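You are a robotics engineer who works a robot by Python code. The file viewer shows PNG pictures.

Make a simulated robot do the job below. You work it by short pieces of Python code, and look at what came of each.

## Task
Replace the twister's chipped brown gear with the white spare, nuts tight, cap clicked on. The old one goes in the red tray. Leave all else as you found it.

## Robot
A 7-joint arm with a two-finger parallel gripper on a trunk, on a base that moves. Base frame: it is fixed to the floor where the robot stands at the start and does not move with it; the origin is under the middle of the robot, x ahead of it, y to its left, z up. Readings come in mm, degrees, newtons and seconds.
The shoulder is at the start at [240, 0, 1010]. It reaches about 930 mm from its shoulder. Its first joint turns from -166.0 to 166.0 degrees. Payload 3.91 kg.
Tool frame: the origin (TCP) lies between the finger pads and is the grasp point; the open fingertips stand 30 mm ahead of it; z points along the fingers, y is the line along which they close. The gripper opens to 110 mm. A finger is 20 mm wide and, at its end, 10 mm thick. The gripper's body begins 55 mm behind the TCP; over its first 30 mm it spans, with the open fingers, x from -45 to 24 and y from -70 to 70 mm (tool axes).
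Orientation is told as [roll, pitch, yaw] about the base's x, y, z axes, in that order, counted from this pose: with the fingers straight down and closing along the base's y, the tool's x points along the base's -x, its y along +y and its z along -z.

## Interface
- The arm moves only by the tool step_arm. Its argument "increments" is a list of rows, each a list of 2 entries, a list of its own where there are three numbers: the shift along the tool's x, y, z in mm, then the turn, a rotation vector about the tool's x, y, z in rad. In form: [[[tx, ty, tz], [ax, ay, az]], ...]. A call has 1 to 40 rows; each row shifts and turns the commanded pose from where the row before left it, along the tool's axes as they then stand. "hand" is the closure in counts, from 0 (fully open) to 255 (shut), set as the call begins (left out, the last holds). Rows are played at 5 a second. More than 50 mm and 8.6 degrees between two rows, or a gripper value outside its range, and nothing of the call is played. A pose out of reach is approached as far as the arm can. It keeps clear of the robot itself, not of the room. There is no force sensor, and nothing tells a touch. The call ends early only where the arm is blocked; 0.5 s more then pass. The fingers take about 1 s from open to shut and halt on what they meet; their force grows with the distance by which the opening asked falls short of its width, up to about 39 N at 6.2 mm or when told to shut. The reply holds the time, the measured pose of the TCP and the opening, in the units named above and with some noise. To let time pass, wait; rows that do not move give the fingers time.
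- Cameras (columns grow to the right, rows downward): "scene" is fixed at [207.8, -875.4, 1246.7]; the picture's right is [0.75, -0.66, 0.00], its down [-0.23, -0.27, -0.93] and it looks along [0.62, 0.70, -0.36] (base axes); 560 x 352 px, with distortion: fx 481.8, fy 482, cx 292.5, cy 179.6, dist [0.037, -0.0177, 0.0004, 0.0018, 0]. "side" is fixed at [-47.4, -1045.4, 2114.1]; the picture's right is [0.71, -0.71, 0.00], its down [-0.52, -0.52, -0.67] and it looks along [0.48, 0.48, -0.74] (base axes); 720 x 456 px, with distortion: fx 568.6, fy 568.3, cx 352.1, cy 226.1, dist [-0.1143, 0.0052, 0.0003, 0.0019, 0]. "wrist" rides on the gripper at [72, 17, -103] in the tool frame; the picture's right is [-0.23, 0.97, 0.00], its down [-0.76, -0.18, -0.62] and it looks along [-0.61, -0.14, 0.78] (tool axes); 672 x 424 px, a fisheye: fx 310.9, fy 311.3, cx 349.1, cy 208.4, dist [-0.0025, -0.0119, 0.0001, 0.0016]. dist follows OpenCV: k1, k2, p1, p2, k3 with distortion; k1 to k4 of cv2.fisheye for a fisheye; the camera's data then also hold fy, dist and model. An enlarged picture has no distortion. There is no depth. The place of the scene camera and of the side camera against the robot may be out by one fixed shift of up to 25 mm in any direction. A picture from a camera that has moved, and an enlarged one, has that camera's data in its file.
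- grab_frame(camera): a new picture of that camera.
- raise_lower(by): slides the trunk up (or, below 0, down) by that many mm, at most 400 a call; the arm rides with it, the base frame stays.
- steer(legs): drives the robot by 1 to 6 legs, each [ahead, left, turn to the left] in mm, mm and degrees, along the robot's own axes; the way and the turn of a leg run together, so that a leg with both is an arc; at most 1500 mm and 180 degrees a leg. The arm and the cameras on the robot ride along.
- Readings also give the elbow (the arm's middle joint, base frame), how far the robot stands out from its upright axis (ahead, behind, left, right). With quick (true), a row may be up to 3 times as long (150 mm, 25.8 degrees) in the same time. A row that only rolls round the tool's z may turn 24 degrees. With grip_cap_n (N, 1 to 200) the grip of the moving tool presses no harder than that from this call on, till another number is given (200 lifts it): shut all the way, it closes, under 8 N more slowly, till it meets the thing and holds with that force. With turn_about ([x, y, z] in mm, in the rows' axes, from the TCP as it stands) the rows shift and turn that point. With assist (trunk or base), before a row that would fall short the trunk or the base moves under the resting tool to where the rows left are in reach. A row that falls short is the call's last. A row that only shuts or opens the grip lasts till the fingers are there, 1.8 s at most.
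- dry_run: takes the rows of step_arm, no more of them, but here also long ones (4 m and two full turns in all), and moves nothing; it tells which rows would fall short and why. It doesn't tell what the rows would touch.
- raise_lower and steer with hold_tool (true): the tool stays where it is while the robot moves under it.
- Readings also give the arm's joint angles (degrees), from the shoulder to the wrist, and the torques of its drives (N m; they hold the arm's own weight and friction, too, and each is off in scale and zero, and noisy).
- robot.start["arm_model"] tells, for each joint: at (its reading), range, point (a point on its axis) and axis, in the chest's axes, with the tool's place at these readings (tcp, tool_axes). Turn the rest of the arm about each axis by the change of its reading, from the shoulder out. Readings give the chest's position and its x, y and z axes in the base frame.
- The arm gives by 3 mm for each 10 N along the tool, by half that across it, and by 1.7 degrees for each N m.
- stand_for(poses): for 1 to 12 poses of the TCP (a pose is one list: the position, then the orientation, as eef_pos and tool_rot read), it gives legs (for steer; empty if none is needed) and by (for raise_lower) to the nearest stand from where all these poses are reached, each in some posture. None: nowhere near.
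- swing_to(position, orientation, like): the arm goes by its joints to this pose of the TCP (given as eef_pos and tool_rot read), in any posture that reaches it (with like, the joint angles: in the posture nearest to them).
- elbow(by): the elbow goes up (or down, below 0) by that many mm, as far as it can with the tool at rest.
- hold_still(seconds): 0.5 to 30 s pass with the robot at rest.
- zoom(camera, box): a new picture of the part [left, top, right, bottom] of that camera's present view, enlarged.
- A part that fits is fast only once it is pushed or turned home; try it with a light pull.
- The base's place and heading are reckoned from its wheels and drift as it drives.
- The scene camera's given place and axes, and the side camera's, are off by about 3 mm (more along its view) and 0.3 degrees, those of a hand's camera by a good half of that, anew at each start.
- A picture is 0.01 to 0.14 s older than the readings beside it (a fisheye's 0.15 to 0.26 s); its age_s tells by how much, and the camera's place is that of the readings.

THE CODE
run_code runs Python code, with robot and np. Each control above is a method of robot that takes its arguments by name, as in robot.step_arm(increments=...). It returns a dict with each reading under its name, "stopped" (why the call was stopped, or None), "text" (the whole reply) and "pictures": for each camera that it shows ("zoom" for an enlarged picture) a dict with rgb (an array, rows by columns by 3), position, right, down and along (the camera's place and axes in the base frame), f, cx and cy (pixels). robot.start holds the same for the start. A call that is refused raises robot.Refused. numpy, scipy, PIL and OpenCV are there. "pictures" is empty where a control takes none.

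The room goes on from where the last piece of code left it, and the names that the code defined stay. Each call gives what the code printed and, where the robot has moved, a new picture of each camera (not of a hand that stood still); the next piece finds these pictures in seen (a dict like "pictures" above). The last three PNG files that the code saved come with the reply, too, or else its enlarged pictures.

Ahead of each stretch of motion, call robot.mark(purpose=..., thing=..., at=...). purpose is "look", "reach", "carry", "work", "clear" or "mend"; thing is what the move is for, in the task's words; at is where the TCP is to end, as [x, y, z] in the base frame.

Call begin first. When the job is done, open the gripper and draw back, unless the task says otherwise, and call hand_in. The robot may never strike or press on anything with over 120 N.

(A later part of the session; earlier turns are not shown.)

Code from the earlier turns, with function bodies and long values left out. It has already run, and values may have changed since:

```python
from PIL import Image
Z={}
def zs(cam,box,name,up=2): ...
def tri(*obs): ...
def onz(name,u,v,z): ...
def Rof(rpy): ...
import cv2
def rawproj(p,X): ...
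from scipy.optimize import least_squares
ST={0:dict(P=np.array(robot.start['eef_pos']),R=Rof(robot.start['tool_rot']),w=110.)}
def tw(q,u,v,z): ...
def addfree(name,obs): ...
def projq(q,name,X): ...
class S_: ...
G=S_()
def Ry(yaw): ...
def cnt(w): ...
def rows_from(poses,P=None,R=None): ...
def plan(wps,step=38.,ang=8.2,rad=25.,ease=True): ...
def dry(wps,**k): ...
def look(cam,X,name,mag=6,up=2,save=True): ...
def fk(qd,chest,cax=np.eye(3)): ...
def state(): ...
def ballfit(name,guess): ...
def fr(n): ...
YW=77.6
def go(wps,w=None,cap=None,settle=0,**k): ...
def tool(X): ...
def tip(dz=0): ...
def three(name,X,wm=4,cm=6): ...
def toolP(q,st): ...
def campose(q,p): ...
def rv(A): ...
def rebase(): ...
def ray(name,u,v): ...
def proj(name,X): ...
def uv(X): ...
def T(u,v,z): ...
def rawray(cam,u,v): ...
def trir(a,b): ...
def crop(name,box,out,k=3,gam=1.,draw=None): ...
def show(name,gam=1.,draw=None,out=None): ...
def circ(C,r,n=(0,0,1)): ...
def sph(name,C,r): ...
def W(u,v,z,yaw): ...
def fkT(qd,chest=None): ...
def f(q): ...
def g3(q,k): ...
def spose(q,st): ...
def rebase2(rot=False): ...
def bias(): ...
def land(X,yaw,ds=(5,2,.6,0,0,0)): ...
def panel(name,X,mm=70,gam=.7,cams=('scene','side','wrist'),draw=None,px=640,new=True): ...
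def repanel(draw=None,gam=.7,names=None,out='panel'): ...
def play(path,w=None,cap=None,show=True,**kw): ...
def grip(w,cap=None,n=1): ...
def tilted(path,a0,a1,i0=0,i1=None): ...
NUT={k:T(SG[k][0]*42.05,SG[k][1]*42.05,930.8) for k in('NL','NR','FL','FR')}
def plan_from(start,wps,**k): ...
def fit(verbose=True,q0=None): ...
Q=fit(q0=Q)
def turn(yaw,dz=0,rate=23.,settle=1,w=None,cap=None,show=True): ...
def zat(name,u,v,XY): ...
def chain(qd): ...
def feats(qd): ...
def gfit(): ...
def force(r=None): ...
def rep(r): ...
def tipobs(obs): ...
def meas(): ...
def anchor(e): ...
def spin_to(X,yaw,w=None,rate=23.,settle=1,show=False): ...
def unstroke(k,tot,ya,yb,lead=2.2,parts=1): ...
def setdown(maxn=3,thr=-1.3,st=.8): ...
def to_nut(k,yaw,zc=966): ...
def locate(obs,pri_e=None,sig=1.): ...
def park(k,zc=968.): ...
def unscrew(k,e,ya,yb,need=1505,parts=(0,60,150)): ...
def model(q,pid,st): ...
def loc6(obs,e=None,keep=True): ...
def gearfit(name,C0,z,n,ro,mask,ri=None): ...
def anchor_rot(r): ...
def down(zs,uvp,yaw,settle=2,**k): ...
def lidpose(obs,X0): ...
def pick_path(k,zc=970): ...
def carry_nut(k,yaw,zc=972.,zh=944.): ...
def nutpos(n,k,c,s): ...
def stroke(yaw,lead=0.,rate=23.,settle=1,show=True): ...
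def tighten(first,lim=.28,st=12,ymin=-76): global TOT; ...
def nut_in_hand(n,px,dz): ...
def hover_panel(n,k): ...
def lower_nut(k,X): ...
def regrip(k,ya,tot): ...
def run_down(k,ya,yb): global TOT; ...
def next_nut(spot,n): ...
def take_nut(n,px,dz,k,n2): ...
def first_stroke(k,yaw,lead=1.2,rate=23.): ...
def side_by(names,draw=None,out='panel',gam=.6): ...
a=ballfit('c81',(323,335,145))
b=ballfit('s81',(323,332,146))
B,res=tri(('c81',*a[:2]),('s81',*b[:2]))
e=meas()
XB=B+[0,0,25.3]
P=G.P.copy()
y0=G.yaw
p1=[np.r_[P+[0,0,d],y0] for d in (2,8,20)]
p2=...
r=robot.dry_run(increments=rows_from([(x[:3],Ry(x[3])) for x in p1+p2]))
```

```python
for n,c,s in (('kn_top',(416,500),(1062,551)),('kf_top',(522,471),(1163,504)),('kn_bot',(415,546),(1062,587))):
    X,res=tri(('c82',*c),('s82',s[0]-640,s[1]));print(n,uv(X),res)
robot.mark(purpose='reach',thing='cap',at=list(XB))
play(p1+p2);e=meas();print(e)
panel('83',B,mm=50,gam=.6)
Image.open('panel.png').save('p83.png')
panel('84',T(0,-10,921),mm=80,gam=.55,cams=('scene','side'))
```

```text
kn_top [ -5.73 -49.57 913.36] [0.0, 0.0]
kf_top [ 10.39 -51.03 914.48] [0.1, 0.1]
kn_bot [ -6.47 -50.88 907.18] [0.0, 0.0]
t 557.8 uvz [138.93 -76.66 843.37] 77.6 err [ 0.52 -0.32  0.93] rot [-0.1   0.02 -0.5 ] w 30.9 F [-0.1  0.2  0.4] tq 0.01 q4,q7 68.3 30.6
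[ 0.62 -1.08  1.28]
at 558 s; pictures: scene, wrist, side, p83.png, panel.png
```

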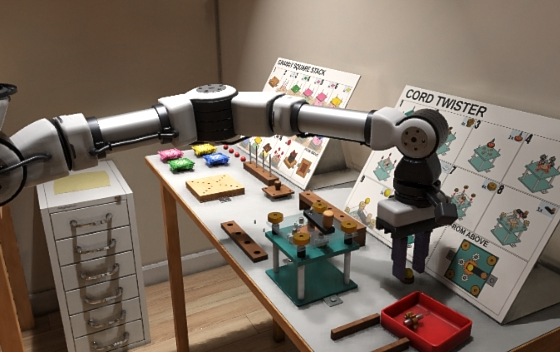

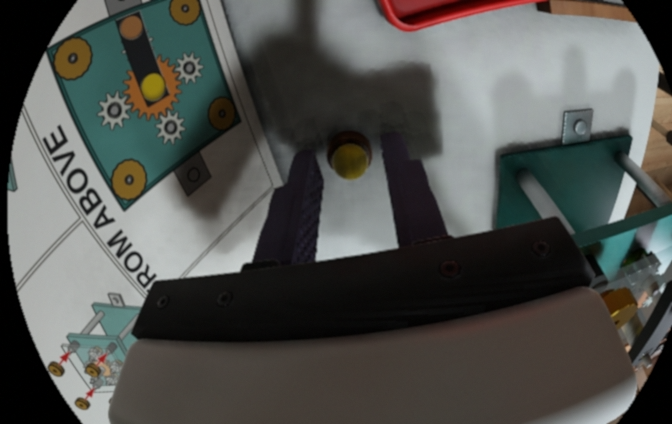

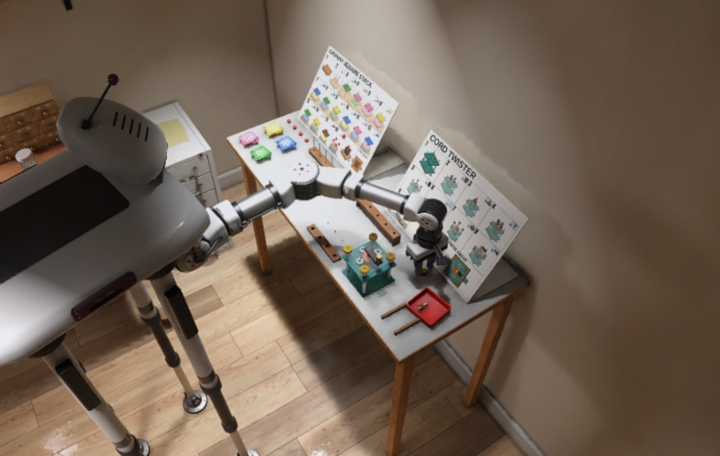

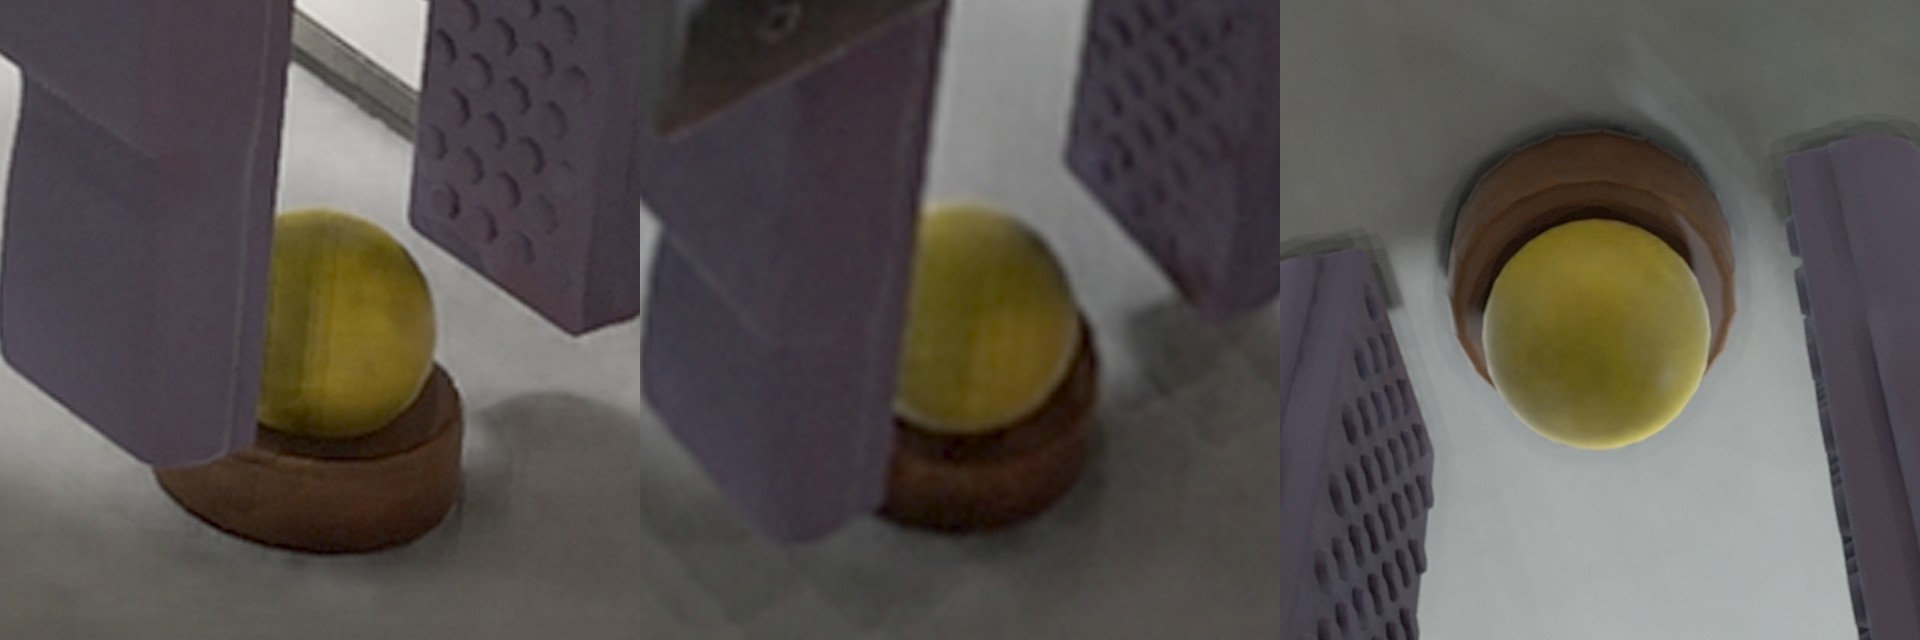

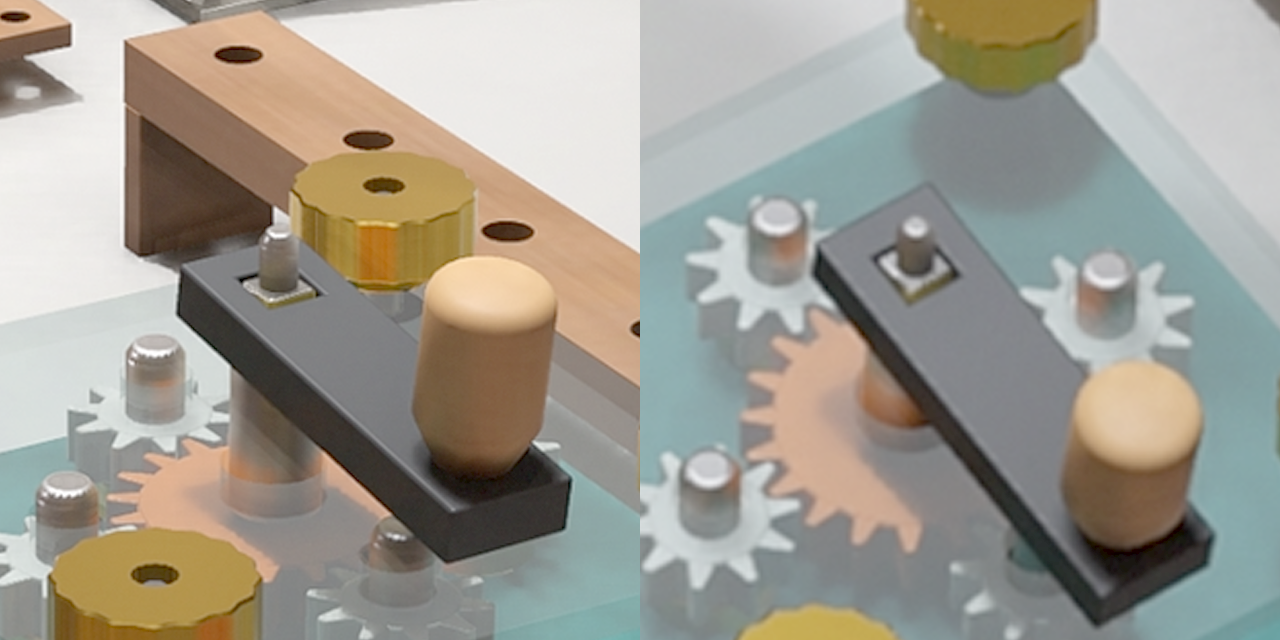

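```python
a=ballfit('w83',(316,334,114));print(a)
C,d=ray('w83',*a[:2]);Bw=C+d*9.0/np.sin(a[2]);print('by size',Bw-B, 'by height',onz('w83',*a[:2],B[2]-1.0)-B)
tips=[model(Q,f'tip:{a_}:{b_}',G.n-1) for a_ in (-1,1) for b_ in (-1,1)]
print([uv(t) for t in tips])
for t in tips: print(proj('c83',t),proj('s83',t)+[640,0])
x=locate([('w83',a[0],a[1],B),('c83',410,220,'tip:-1:-1'),('c83',578,336,'tip:1:-1'),('c83',253,449,'tip:1:1'),('s83',1064-640,161,'tip:-1:-1')],pri_e=e)
```

```text
(np.float64(316.09818644306057), np.float64(334.6962225020574), np.float64(0.05859778172522066), 113, np.float64(0.38458918464513125))
by size [ 0.92  1.32 -0.4 ] by height [ 1.06  1.64 -1.  ]
[array([155.27, -67.17, 813.34]), array([122.44, -67.22, 813.39]), array([155.29, -86.45, 813.35]), array([122.47, -86.49, 813.39])]
[395.52 218.94] [1050.44  155.84]
[ 74.8  325.24] [716.67 334.78]
[564.59 331.87] [1201.82  318.94]
[240.6 442.5] [866.91 500.28]
hand offset [-0.93 -1.71  0.91] res [ 1.3  0.4 -1.   0.6 -0.3 -0.5 -0.2 -1.3 -0.7  1.3 -2.2 -0.9 -0.5]
at 558 s; pictures: none, as the robot has not moved
```

```python
anchor(np.array([-.8,-1.65,.9]))
robot.mark(purpose='reach',thing='cap',at=list(XB))
play([np.r_[XB+[0,0,d],YW] for d in (2.8,.9,.2,0,0)],w=24)
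grip(0,cap=35,n=2)
print(meas())
panel('85',B,mm=50,gam=.6)
a=ballfit('w85',(320,320,116));print(a)
Pt,Rt=spose(Q,G.n);C,d=ray('w85',*a[:2]);print('ball in tool',Rt.T@(C+d*9.0/np.sin(a[2])-Pt),Rt.T@(onz('w85',*a[:2],B[2])-Pt))
```

```text
t 558.9 uvz [138.93 -76.66 839.37] 77.6 err [-0.98 -0.62 -0.67] rot [-0.1   0.02 -0.5 ] w 23.8 F [-0.  -0.1 -0.2] tq 0.01 q4,q7 68.6 30.5
t 559.9 uvz [138.93 -76.66 839.37] 77.6 err [-0.98 -0.72 -0.67] rot [-0.1   0.02 -0.5 ] w 16.0 F [-0.1  0.1  0.2] tq 0.01 q4,q7 68.6 30.5
[-0.4  -0.33 -0.71]
(np.float64(320.4484022433335), np.float64(323.5908359453471), np.float64(0.06082903255481339), 103, np.float64(0.4966143043408126))
ball in tool [ 0.06  0.06 24.25] [-0.54 -0.07 25.3 ]
at 560 s; pictures: scene, wrist, side, panel.png
```

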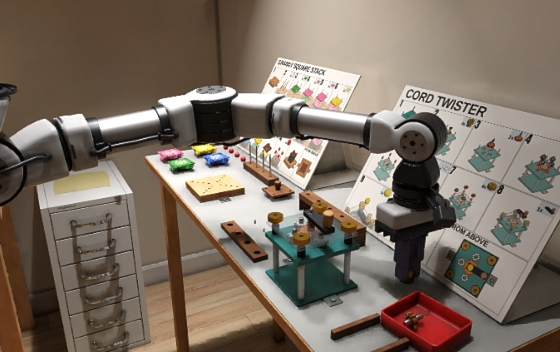

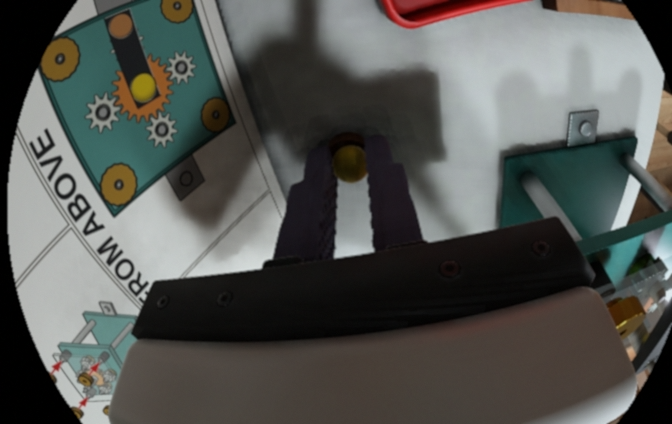

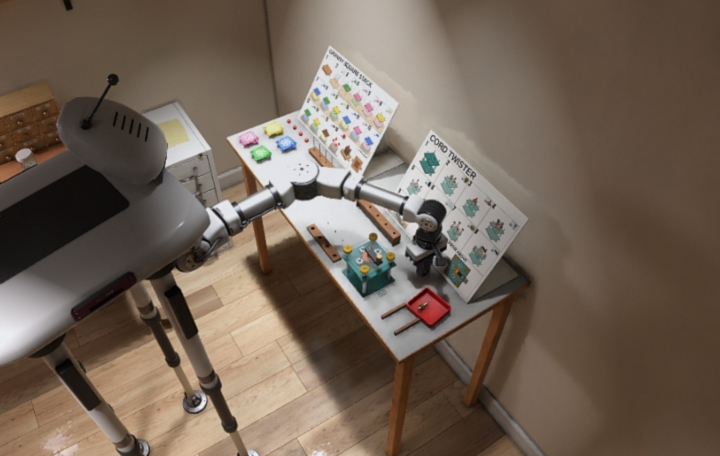

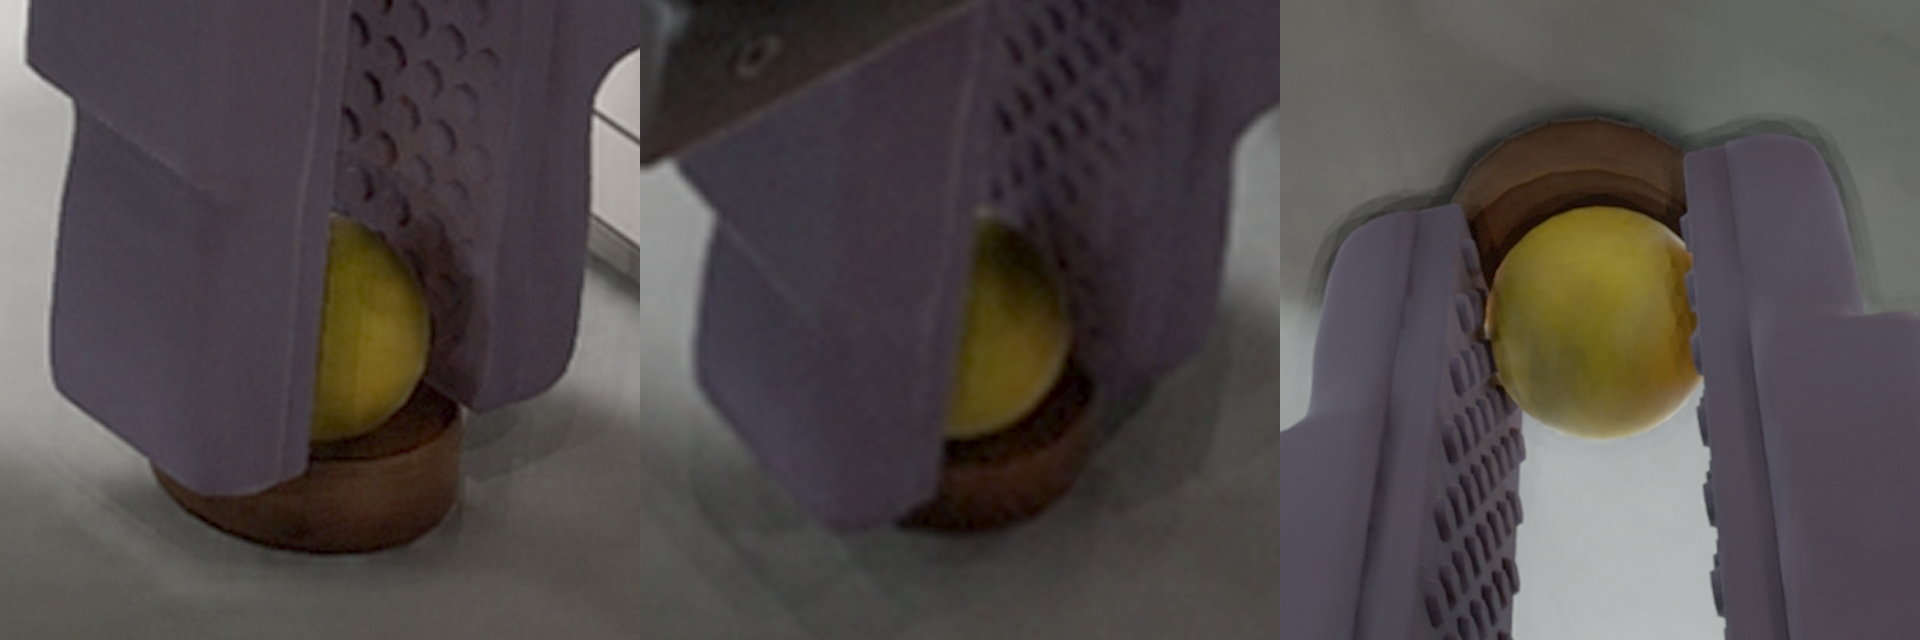

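```python
YP=47.;S0=T(0,0,0);S0[:2]=[688.2,-365.2]
robot.mark(purpose='carry',thing='cap',at=[S0[0],S0[1],953.4])
P=G.P.copy();y0=G.yaw
p1=[np.r_[P+[0,0,d],y0] for d in (2,7,18)]
p2=plan_from(p1[-1],[(P[0],P[1],982,y0-5),(S0[0],S0[1],982,YP),(S0[0],S0[1],968,YP)],rad=24)[:-1]+land(np.r_[S0[:2],964],YP,(1.5,.4,0,0,0))
print(np.array([np.r_[uv(x[:3]),x[3]] for x in p1+p2]).round(1))
play(p1+p2);e=meas();print(e)
panel('86',T(0,0,932),mm=40,gam=.6,draw=[([T(0,0,929.4)],(255,0,0)),([G.P-[0,0,24.8]],(0,255,0))])
```

```text
[[138.9 -76.7 841.4  77.6]
 [138.9 -76.7 846.4  77.6]
 [138.9 -76.7 857.4  77.6]
 [138.9 -76.7 869.5  77.1]
 [138.9 -76.7 893.7  76.1]
 [138.9 -76.7 928.3  74.8]
 [138.7 -76.5 962.8  73.3]
 [117.4 -64.8 982.   68.6]
 [ 87.2 -48.1 982.   63.1]
 [ 56.9 -31.4 982.   57.5]
 [ 26.6 -14.7 982.   51.9]
 [  5.5  -3.1 980.5  48. ]
 [ -0.1  -0.  972.1  47. ]
 [ -0.1  -0.  965.5  47. ]
 [ -0.1  -0.  964.4  47. ]
 [ -0.1  -0.  964.   47. ]
 [ -0.1  -0.  964.   47. ]
 [ -0.1  -0.  964.   47. ]]
t 563.6 uvz [ -0.12  -0.01 964.  ] 47.0 err [ 1.21  1.39 -0.6 ] rot [ 0.01 -0.42 -0.4 ] w 16.0 F [0.  0.1 0.5] tq -0.01 q4,q7 103.9 43.7
[ 1.35  0.75 -1.32]
at 564 s; pictures: scene, wrist, side, panel.png
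```

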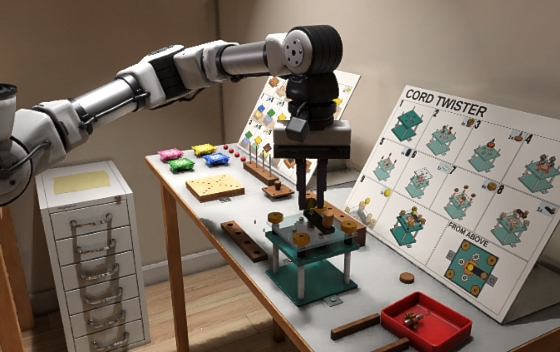

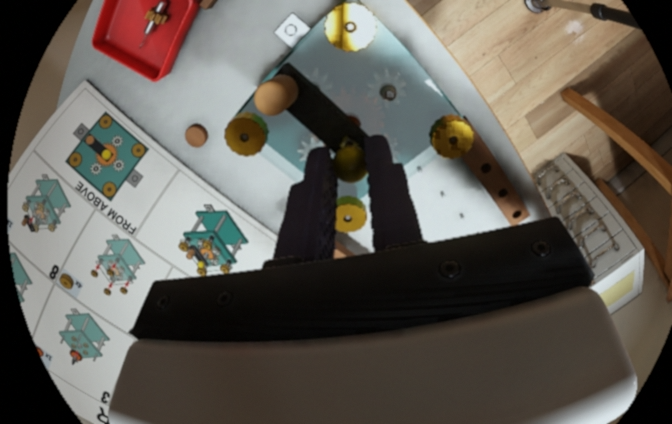

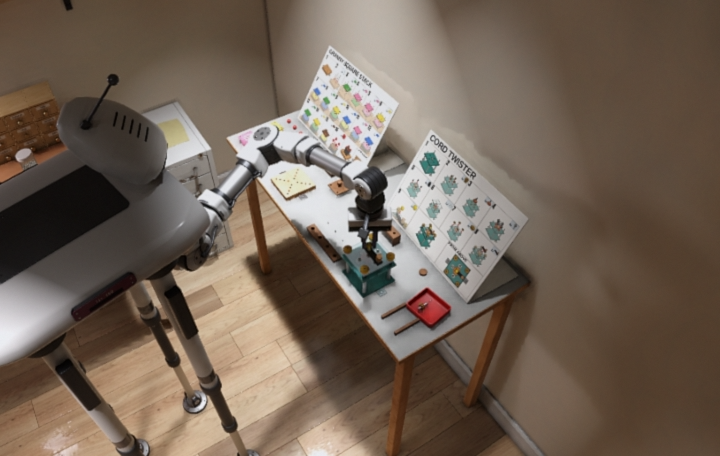

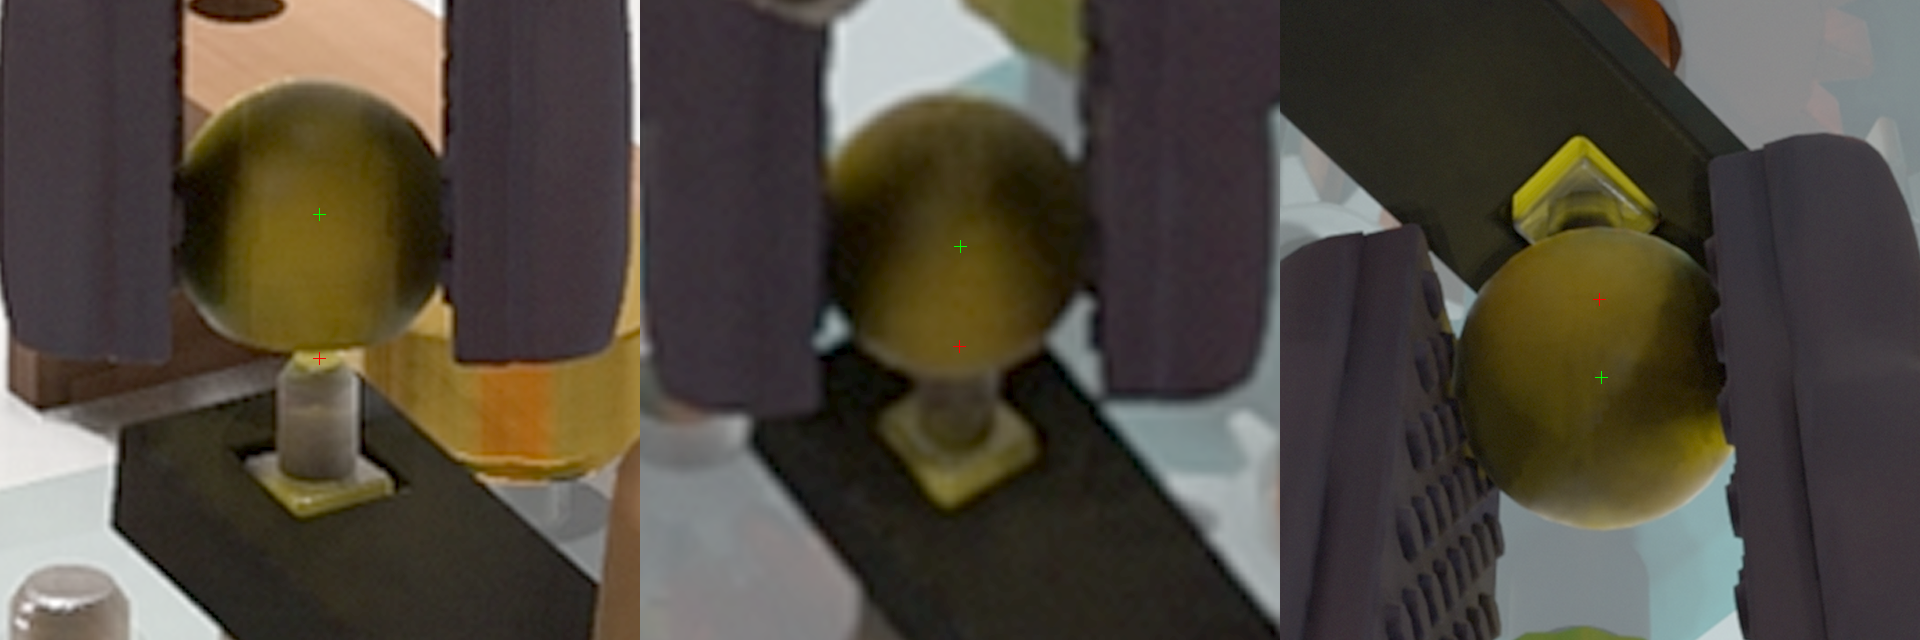

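```python
from scipy.ndimage import map_coordinates
def arcfit(name,c0,r0,arcs,R=None):
    p=Z[name];im=cv2.GaussianBlur(np.sqrt(p['rgb'].astype(float)/255),(0,0),1.5);E=[]
    for a in np.radians(np.concatenate([np.arange(a,b,3) for a,b in arcs])):
        t=np.linspace(r0-14,r0+14,57);x=c0[0]+t*np.cos(a);y=c0[1]-t*np.sin(a)
        g=sum(np.gradient(map_coordinates(im[...,j],[y,x],order=1))**2 for j in range(3));i=np.argmax(g);E.append((x[i],y[i]))
    E=np.array(E);D=np.c_[(E[:,0]-p['cx'])/p['f'],(E[:,1]-p['cy'])/p['f'],np.ones(len(E))];D/=np.linalg.norm(D,axis=1)[:,None]
    def f(x):
        c=np.array([x[0],x[1],1]);c/=np.linalg.norm(c);return (np.arccos(D@c)-(R or x[2]))*p['f']
    o=least_squares(f,[(c0[0]-p['cx'])/p['f'],(c0[1]-p['cy'])/p['f'],r0/p['f']],loss='cauchy',f_scale=1,x_scale=1e-3);x=o.x
    return p['cx']+p['f']*x[0],p['cy']+p['f']*x[1],x[2],np.median(abs(o.fun)),E
Bg=G.P-[0,0,24.8]
dc=np.linalg.norm(Bg-campose(Q,Z['c86'])[0]);ds=np.linalg.norm(Bg-campose(Q,Z['s86'])[0])
a=arcfit('c86',(312,222),143,[(35,150),(208,240),(300,330)]);print(a[:4],a[2]*dc)
b=arcfit('s86',(316,234),143,[(35,150),(220,245),(295,325)]);print(b[:4],b[2]*ds)
w=arcfit('w86',(321,378),150,[(45,190),(215,330)]);print(w[:4])
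X,res=tri(('c86',*a[:2]),('s86',*b[:2]));print(X,uv(X),res)
C,d=ray('w86',*w[:2]);Pt,Rt=spose(Q,G.n);print('ball in tool',Rt.T@(C+d*9.0/np.sin(w[2])-Pt))
# silhouette's foot
ft=arcfit('c86',a[:2],138,[(225,316)])[4];print(np.round(np.c_[np.arange(225,316,3),np.linalg.norm(ft-a[:2],axis=1)/16],1).tolist())
print('pin',uv(tri(('c86',318,470),('s86',957-640,428))[0]),zat('c86',318.5,420,S0),zat('s86',957.5-640,400,S0))
```

```text
(np.float64(312.5934840558531), np.float64(224.9057986889399), np.float64(0.011852259372734451), np.float64(0.8048772896137489)) 8.88141305013846
(np.float64(309.7005800051186), np.float64(237.9246745151936), np.float64(0.005799782352896735), np.float64(1.4406125669672027)) 8.903275655767917
(np.float64(321.11070269513124), np.float64(377.3328509003382), np.float64(0.059883438583425826), np.float64(0.8528799606699754))
[ 689.33 -363.31  937.51] [  0.57   2.08 937.51] [0.0, 0.0]
ball in tool [-1.05 -0.18 26.3 ]
[[225.0, 9.0], [228.0, 9.0], [231.0, 8.9], [234.0, 8.8], [237.0, 8.7], [240.0, 8.6], [243.0, 8.5], [246.0, 8.4], [249.0, 8.3], [252.0, 8.3], [255.0, 8.2], [258.0, 8.1], [261.0, 8.5], [264.0, 7.9], [267.0, 7.9], [270.0, 8.0], [273.0, 7.9], [276.0, 7.9], [279.0, 7.9], [282.0, 8.0], [285.0, 8.1], [288.0, 8.1], [291.0, 8.1], [294.0, 8.2], [297.0, 8.3], [300.0, 8.7], [303.0, 8.8], [306.0, 8.9], [309.0, 8.9], [312.0, 9.0], [315.0, 8.6]]
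pin [ -0.1   -0.21 921.78] (np.float64(925.14), -0.09) (np.float64(924.33), -0.11)
at 564 s; pictures: none, as the robot has not moved
```

```python
Bs=np.array([688.1,-366.1,928.6])
out=[]
for n,p in Z.items():
    if p.get('cam')=='scene' and p.get('st',99)<16:
        q=proj(n,Bs);out.append((n,p['st'],p['rgb'].shape,p['up'],round(p['f']),np.round(q).tolist()))
for o in out: print(o)
for s in range(1,16):
    if s in ST: print(s,np.round(uv(ST[s]['Pc']),1),ST[s]['w'])
```

```text
('c_tray', 0, (350, 560, 3), 2, 1600, [12.0, -289.0])
('c_strip', 0, (350, 560, 3), 2, 1988, [1027.0, 197.0])
('c_tw', 0, (350, 560, 3), 2, 2598, [524.0, 151.0])
('c_f0', 0, (350, 560, 3), 2, 2413, [2423.0, 1538.0])
('k1', 0, (270, 270, 3), 4, 2598, [1049.0, -18.0])
('k2', 0, (270, 330, 3), 4, 2598, [249.0, 182.0])
('c1', 1, (350, 560, 3), 2, 2376, [597.0, 443.0])
('c3', 3, (350, 560, 3), 2, 2861, [621.0, 343.0])
('c4', 4, (350, 560, 3), 2, 2861, [609.0, 343.0])
('c5', 5, (350, 560, 3), 2, 2857, [609.0, 414.0])
('c6', 6, (350, 560, 3), 2, 2861, [-500.0, -388.0])
('c7', 7, (350, 560, 3), 2, 2865, [-338.0, 332.0])
('c8', 8, (350, 560, 3), 2, 2865, [-107.0, 355.0])
('c9', 9, (350, 560, 3), 2, 2861, [-500.0, -388.0])
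('kk', 9, (130, 180, 3), 6, 2861, [-2878.0, -1944.0])
('c9b', 9, (350, 560, 3), 2, 2910, [-518.0, -407.0])
('c10', 10, (350, 560, 3), 2, 2903, [562.0, 253.0])
('c11_', 11, (350, 560, 3), 1, 2873, [278.0, 156.0])
('c11', 11, (640, 640, 3), 1, 5562, [264.0, 291.0])
('c12_', 12, (350, 560, 3), 1, 2861, [-121.0, -118.0])
('c12', 12, (640, 640, 3), 1, 6369, [-640.0, -337.0])
('c13_', 13, (350, 560, 3), 1, 2861, [257.0, 183.0])
('c13', 13, (640, 640, 3), 1, 7433, [195.0, 346.0])
('c14_', 14, (350, 560, 3), 1, 2861, [257.0, 183.0])
('c14', 14, (640, 640, 3), 1, 8675, [174.0, 350.0])
('c15_', 15, (350, 560, 3), 1, 2861, [257.0, 183.0])
('c15', 15, (640, 640, 3), 1, 8675, [174.0, 350.0])
1 [  1.8   0.7 993.8] 40.2
2 [  1.8   0.7 993.8] 40.2
3 [ -0.1  -0.5 952.5] 29.9
4 [ -0.1  -0.5 955.5] 15.9
5 [ -0.1  -0.5 980.5] 15.9
6 [139.5 -75.6 838.9] 15.9
7 [113.8 -59.9 955.5] 15.9
8 [ 86.2 -45.9 959.9] 15.9
9 [139.5 -75.5 838.9] 15.9
10 [  0.6 -12.  944.8] 30.1
11 [  0.6 -12.  968.8] 17.0
12 [142.    0.1 831.4] 17.0
13 [ 42.   42.  930.8] 34.3
14 [ 42.   42.  931.3] 23.5
15 [ 42.   42.  932.9] 23.5
at 564 s; pictures: none, as the robot has not moved
```

```python
def patch(n,X,mm=30,px=640,gam=.55):
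    p=Z[n];up=p['up'];c=(proj(n,X)+.5)/up-.5;C,M=campose(Q,p);half=mm/2*p['f']/((np.array(X)-C)@M[:,2]);k=px/(2*half)
    A=np.array([[k,0,(px-1)/2-k*c[0]],[0,k,(px-1)/2-k*c[1]]])
    im=cv2.warpAffine(p['rgb'],A,(px,px),flags=cv2.INTER_CUBIC);return (255*(im/255.)**gam).astype(np.uint8)
Image.fromarray(np.vstack([np.hstack([patch('c_tw',Bs),patch('c5',Bs+[0,0,28]),patch('c7',T(113.8,-59.9,931.5))]),np.hstack([patch('c8',T(86.2,-45.9,936)),patch('c81',B),patch('c86_',X)])])).save('cmp.png')
```

```text
at 564 s; pictures: cmp.png
```

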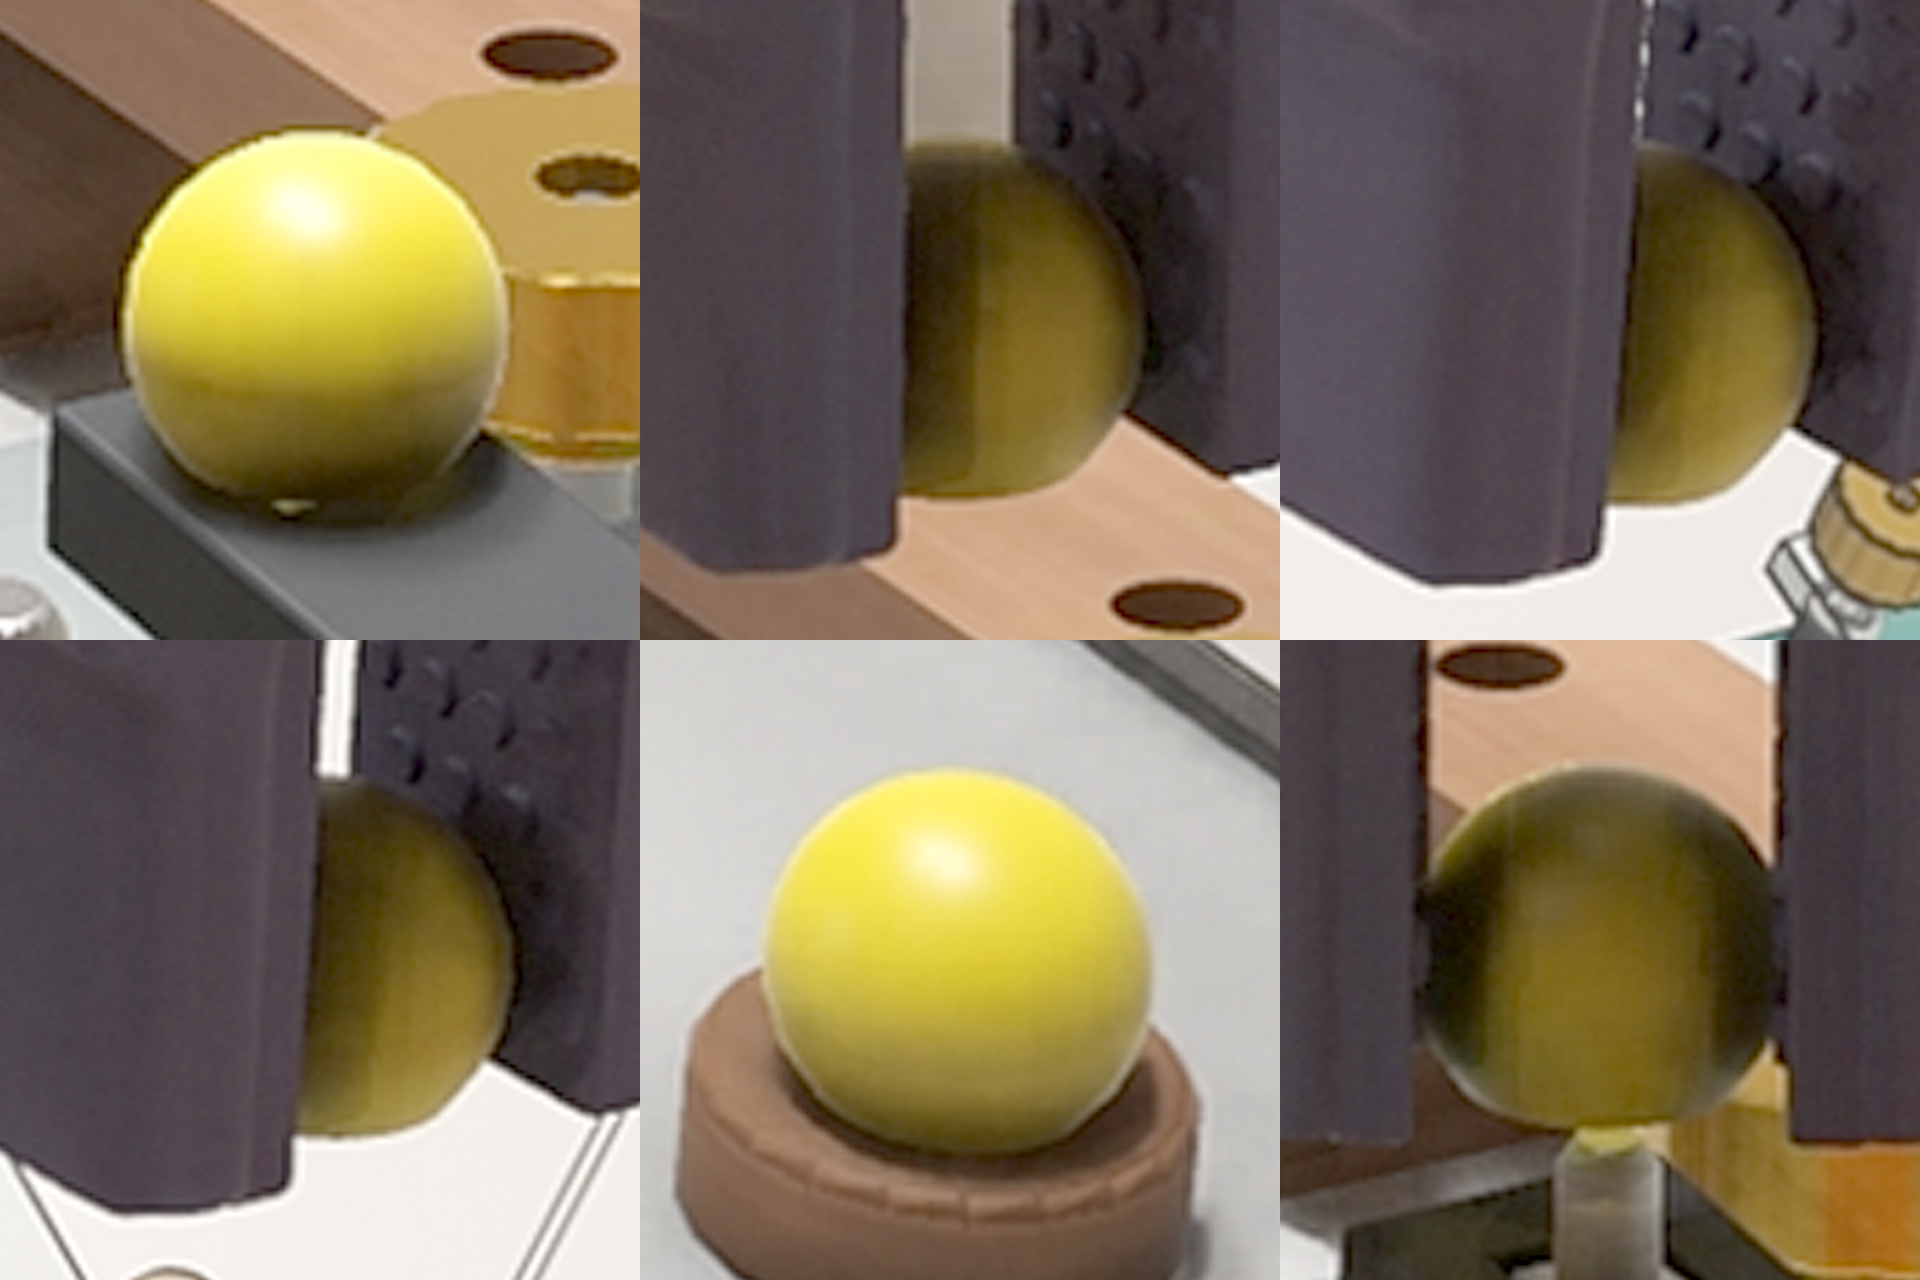

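```python
ks=('NR','FR','NL','FL')
for kk in ks: look('wrist',np.r_[NUT[kk][:2],910.5],'w86'+kk,mag=6,up=1,save=False)
ims=[]
for kk in ks:
    n='w86'+kk;c=proj(n,np.r_[NUT[kk][:2],910.5]);l=int(c[0])-80;t=int(c[1])-80;print(kk,c,l,t)
    A=np.array([[3,0,-3*l+1],[0,3,-3*t+1]],float)
    ims.append((255*(cv2.warpAffine(Z[n]['rgb'],A,(480,480),flags=cv2.INTER_CUBIC)/255.)**.55).astype(np.uint8))
Image.fromarray(np.hstack(ims)).save('nuts.png')
```

```text
NR [370.04 226.58] 290 146
FR [409.96 382.81] 329 302
NL [307.4  390.93] 227 310
FL [356.25 345.08] 276 265
at 564 s; pictures: nuts.png
```

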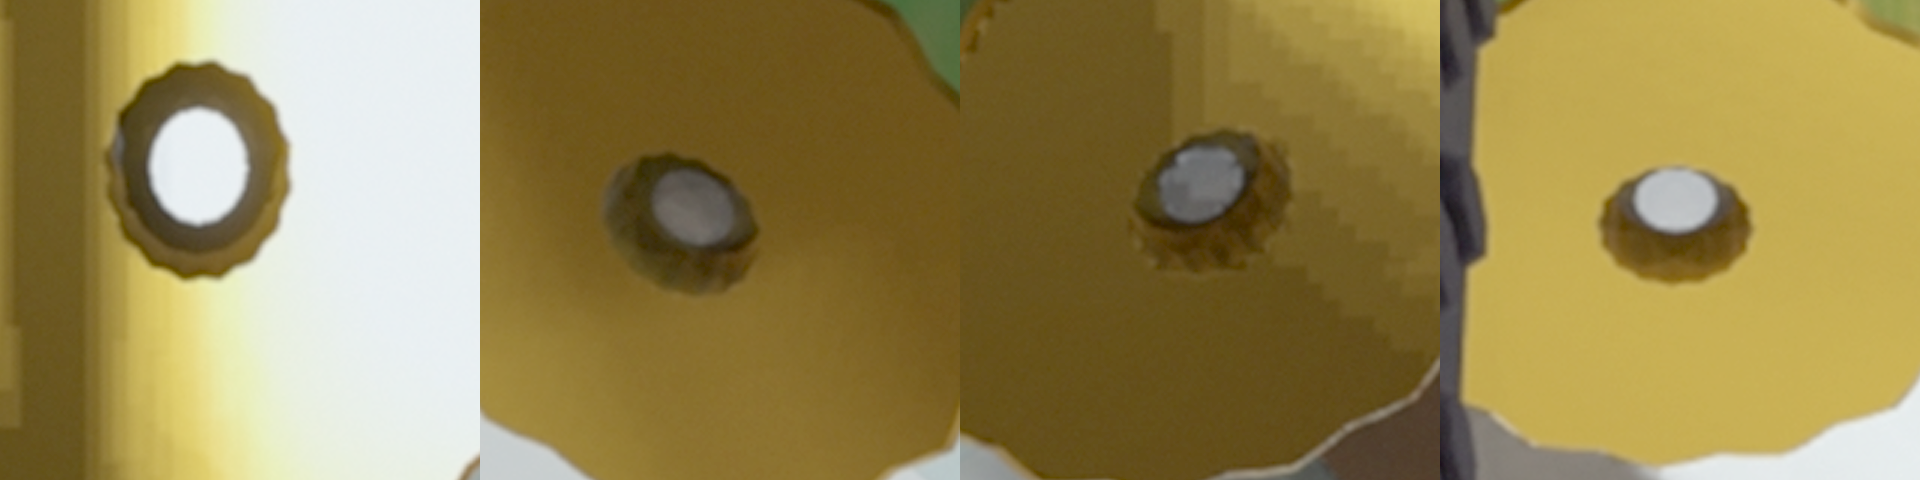

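```python
px={'NR':(198.5,170,290,146),'FR':(681-480,224,329,302),'NL':(1211-960,201,227,310),'FL':(1675.5-1440,225,276,265)}
obs=[('w86'+kk,(v[0]-1)/3+v[2],(v[1]-1)/3+v[3],'nut:'+kk) for kk,v in px.items()]
x=loc6(obs,e=e,keep=False)
Xw,res=tri(('c86',*a[:2]),('w86',*w[:2]));print('scene+wrist',uv(Xw),res)
X3,res=tri(('c86',*a[:2]),('w86',*w[:2]),('s86',*b[:2]));print('all',uv(X3),res)
Pt,Rt=spose(Q,G.n);print('in tool',Rt.T@(X3-Pt))
print('square corners',[uv(onz('w86',p_-1280,q_,921.5)) for p_,q_ in ((1584,164),(1521,221),(1651,222))])
```

```text
hand offset [ 0.97  1.72 -1.68 -0.02 -0.23 -0.55] res [ 0.   0.   0.2 -0.   0.1 -0.1 -0.1  0. ]
scene+wrist [  0.63   2.06 937.51] [0.0, 0.0]
all [  0.59   2.07 937.52] [0.0, 0.0, 0.1]
in tool [-0.18  0.06 24.81]
square corners [array([ -2.88,  -3.1 , 921.5 ]), array([  2.84,  -3.08, 921.5 ]), array([ -3.15,   2.84, 921.5 ])]
at 564 s; pictures: none, as the robot has not moved
```

```python
anchor(X3+[0,0,24.8]-G.P)
S0=T(-.1,-.15,0)
robot.mark(purpose='carry',thing='cap',at=[S0[0],S0[1],953.4])
play([np.r_[S0[:2],z,YP] for z in (962.3,962,961.2,959.8,958.2,956.5,955.2,954.6,954.6)])
print(meas())
panel('87',T(0,0,928),mm=40,gam=.6,draw=[([T(0,0,928.6)],(255,0,0)),([G.P-[0,0,24.8]],(0,255,0))])
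```

```text
t 565.5 uvz [ -0.1   -0.15 954.6 ] 47.0 err [-0.48  0.73  1.  ] rot [ 0.01 -0.42 -0.4 ] w 16.0 F [-0.1  0.1  0.2] tq 0.02 q4,q7 104.3 43.3
[0.04 0.2  0.64]
at 566 s; pictures: scene, wrist, side, panel.png
```

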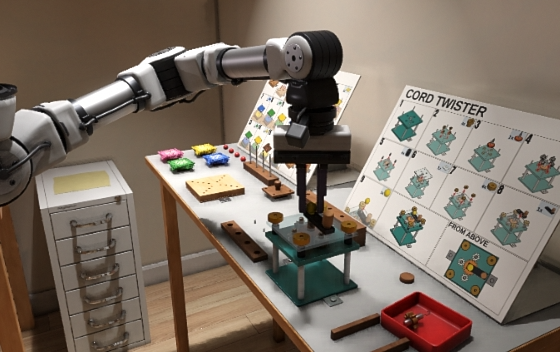

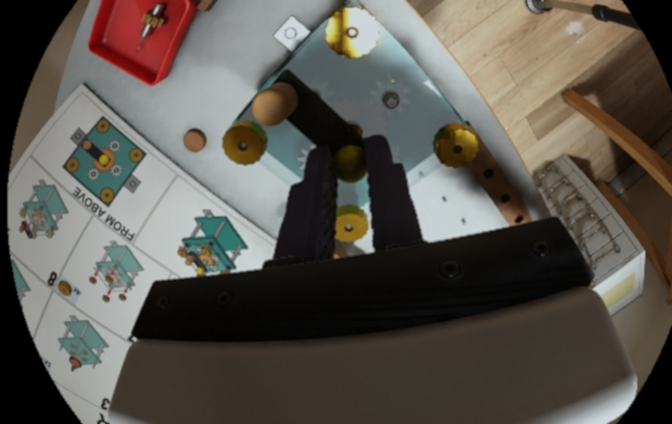

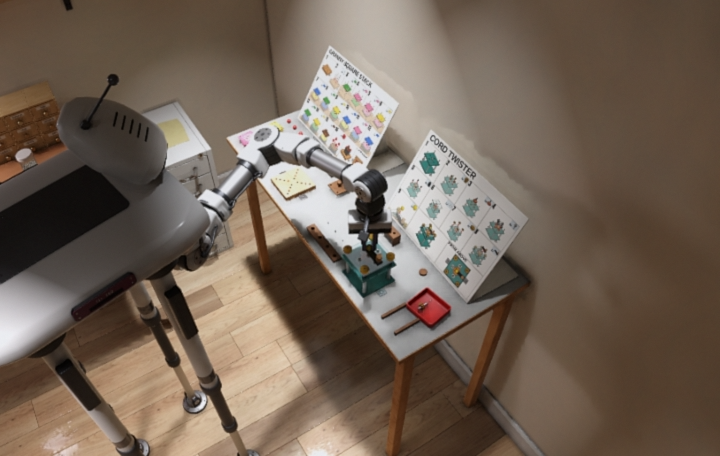

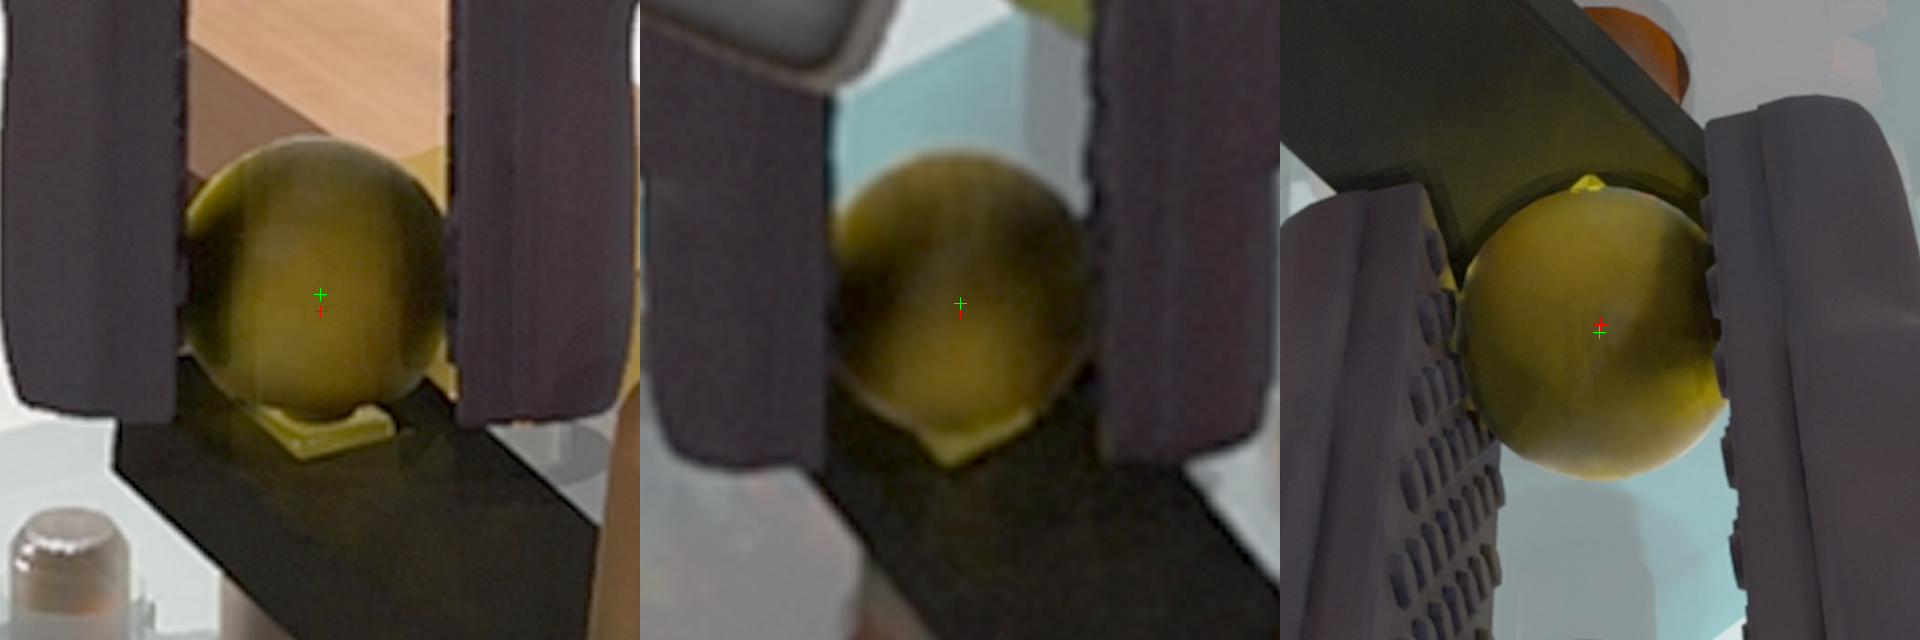

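```python
a=arcfit('c87',(317,277),142,[(35,150)],R=8.88/dc);print(a[:4],zat('c87',*a[:2],S0))
robot.mark(purpose='work',thing='cap',at=[S0[0],S0[1],953.4])
play([np.r_[S0[:2],z,YP] for z in (953.6,952.4,951.2,950,949.2,949.2)])
def ballz(n):
    panel(n,T(0,0,928),mm=40,gam=.6,draw=[([T(0,0,928.6)],(255,0,0)),([G.P-[0,0,24.8]],(0,255,0))])
    best=min((arcfit('c'+n,(317,y),142,[(45,140)],R=8.88/dc) for y in range(250,330,10)),key=lambda o:o[3])
    print('ball',best[:2],best[3],zat('c'+n,*best[:2],S0))
ballz('88')
```

```text
(np.float64(318.1361389375517), np.float64(283.74544124155545), np.float64(0.011802036083213783), np.float64(0.5412254702759242)) (np.float64(930.51), 0.14)
t 566.9 uvz [ -0.1   -0.15 949.2 ] 47.0 err [0.32 0.43 5.7 ] rot [-0.06 -0.5  -0.5 ] w 16.0 F [-0.5 -0.2 -8.8] tq -0.01 q4,q7 104.5 43.2
ball (np.float64(315.8561200649909), np.float64(310.63210995425356)) 0.6584400576149447 (np.float64(928.67), 0.26)
at 567 s; pictures: scene, wrist, side, panel.png
```

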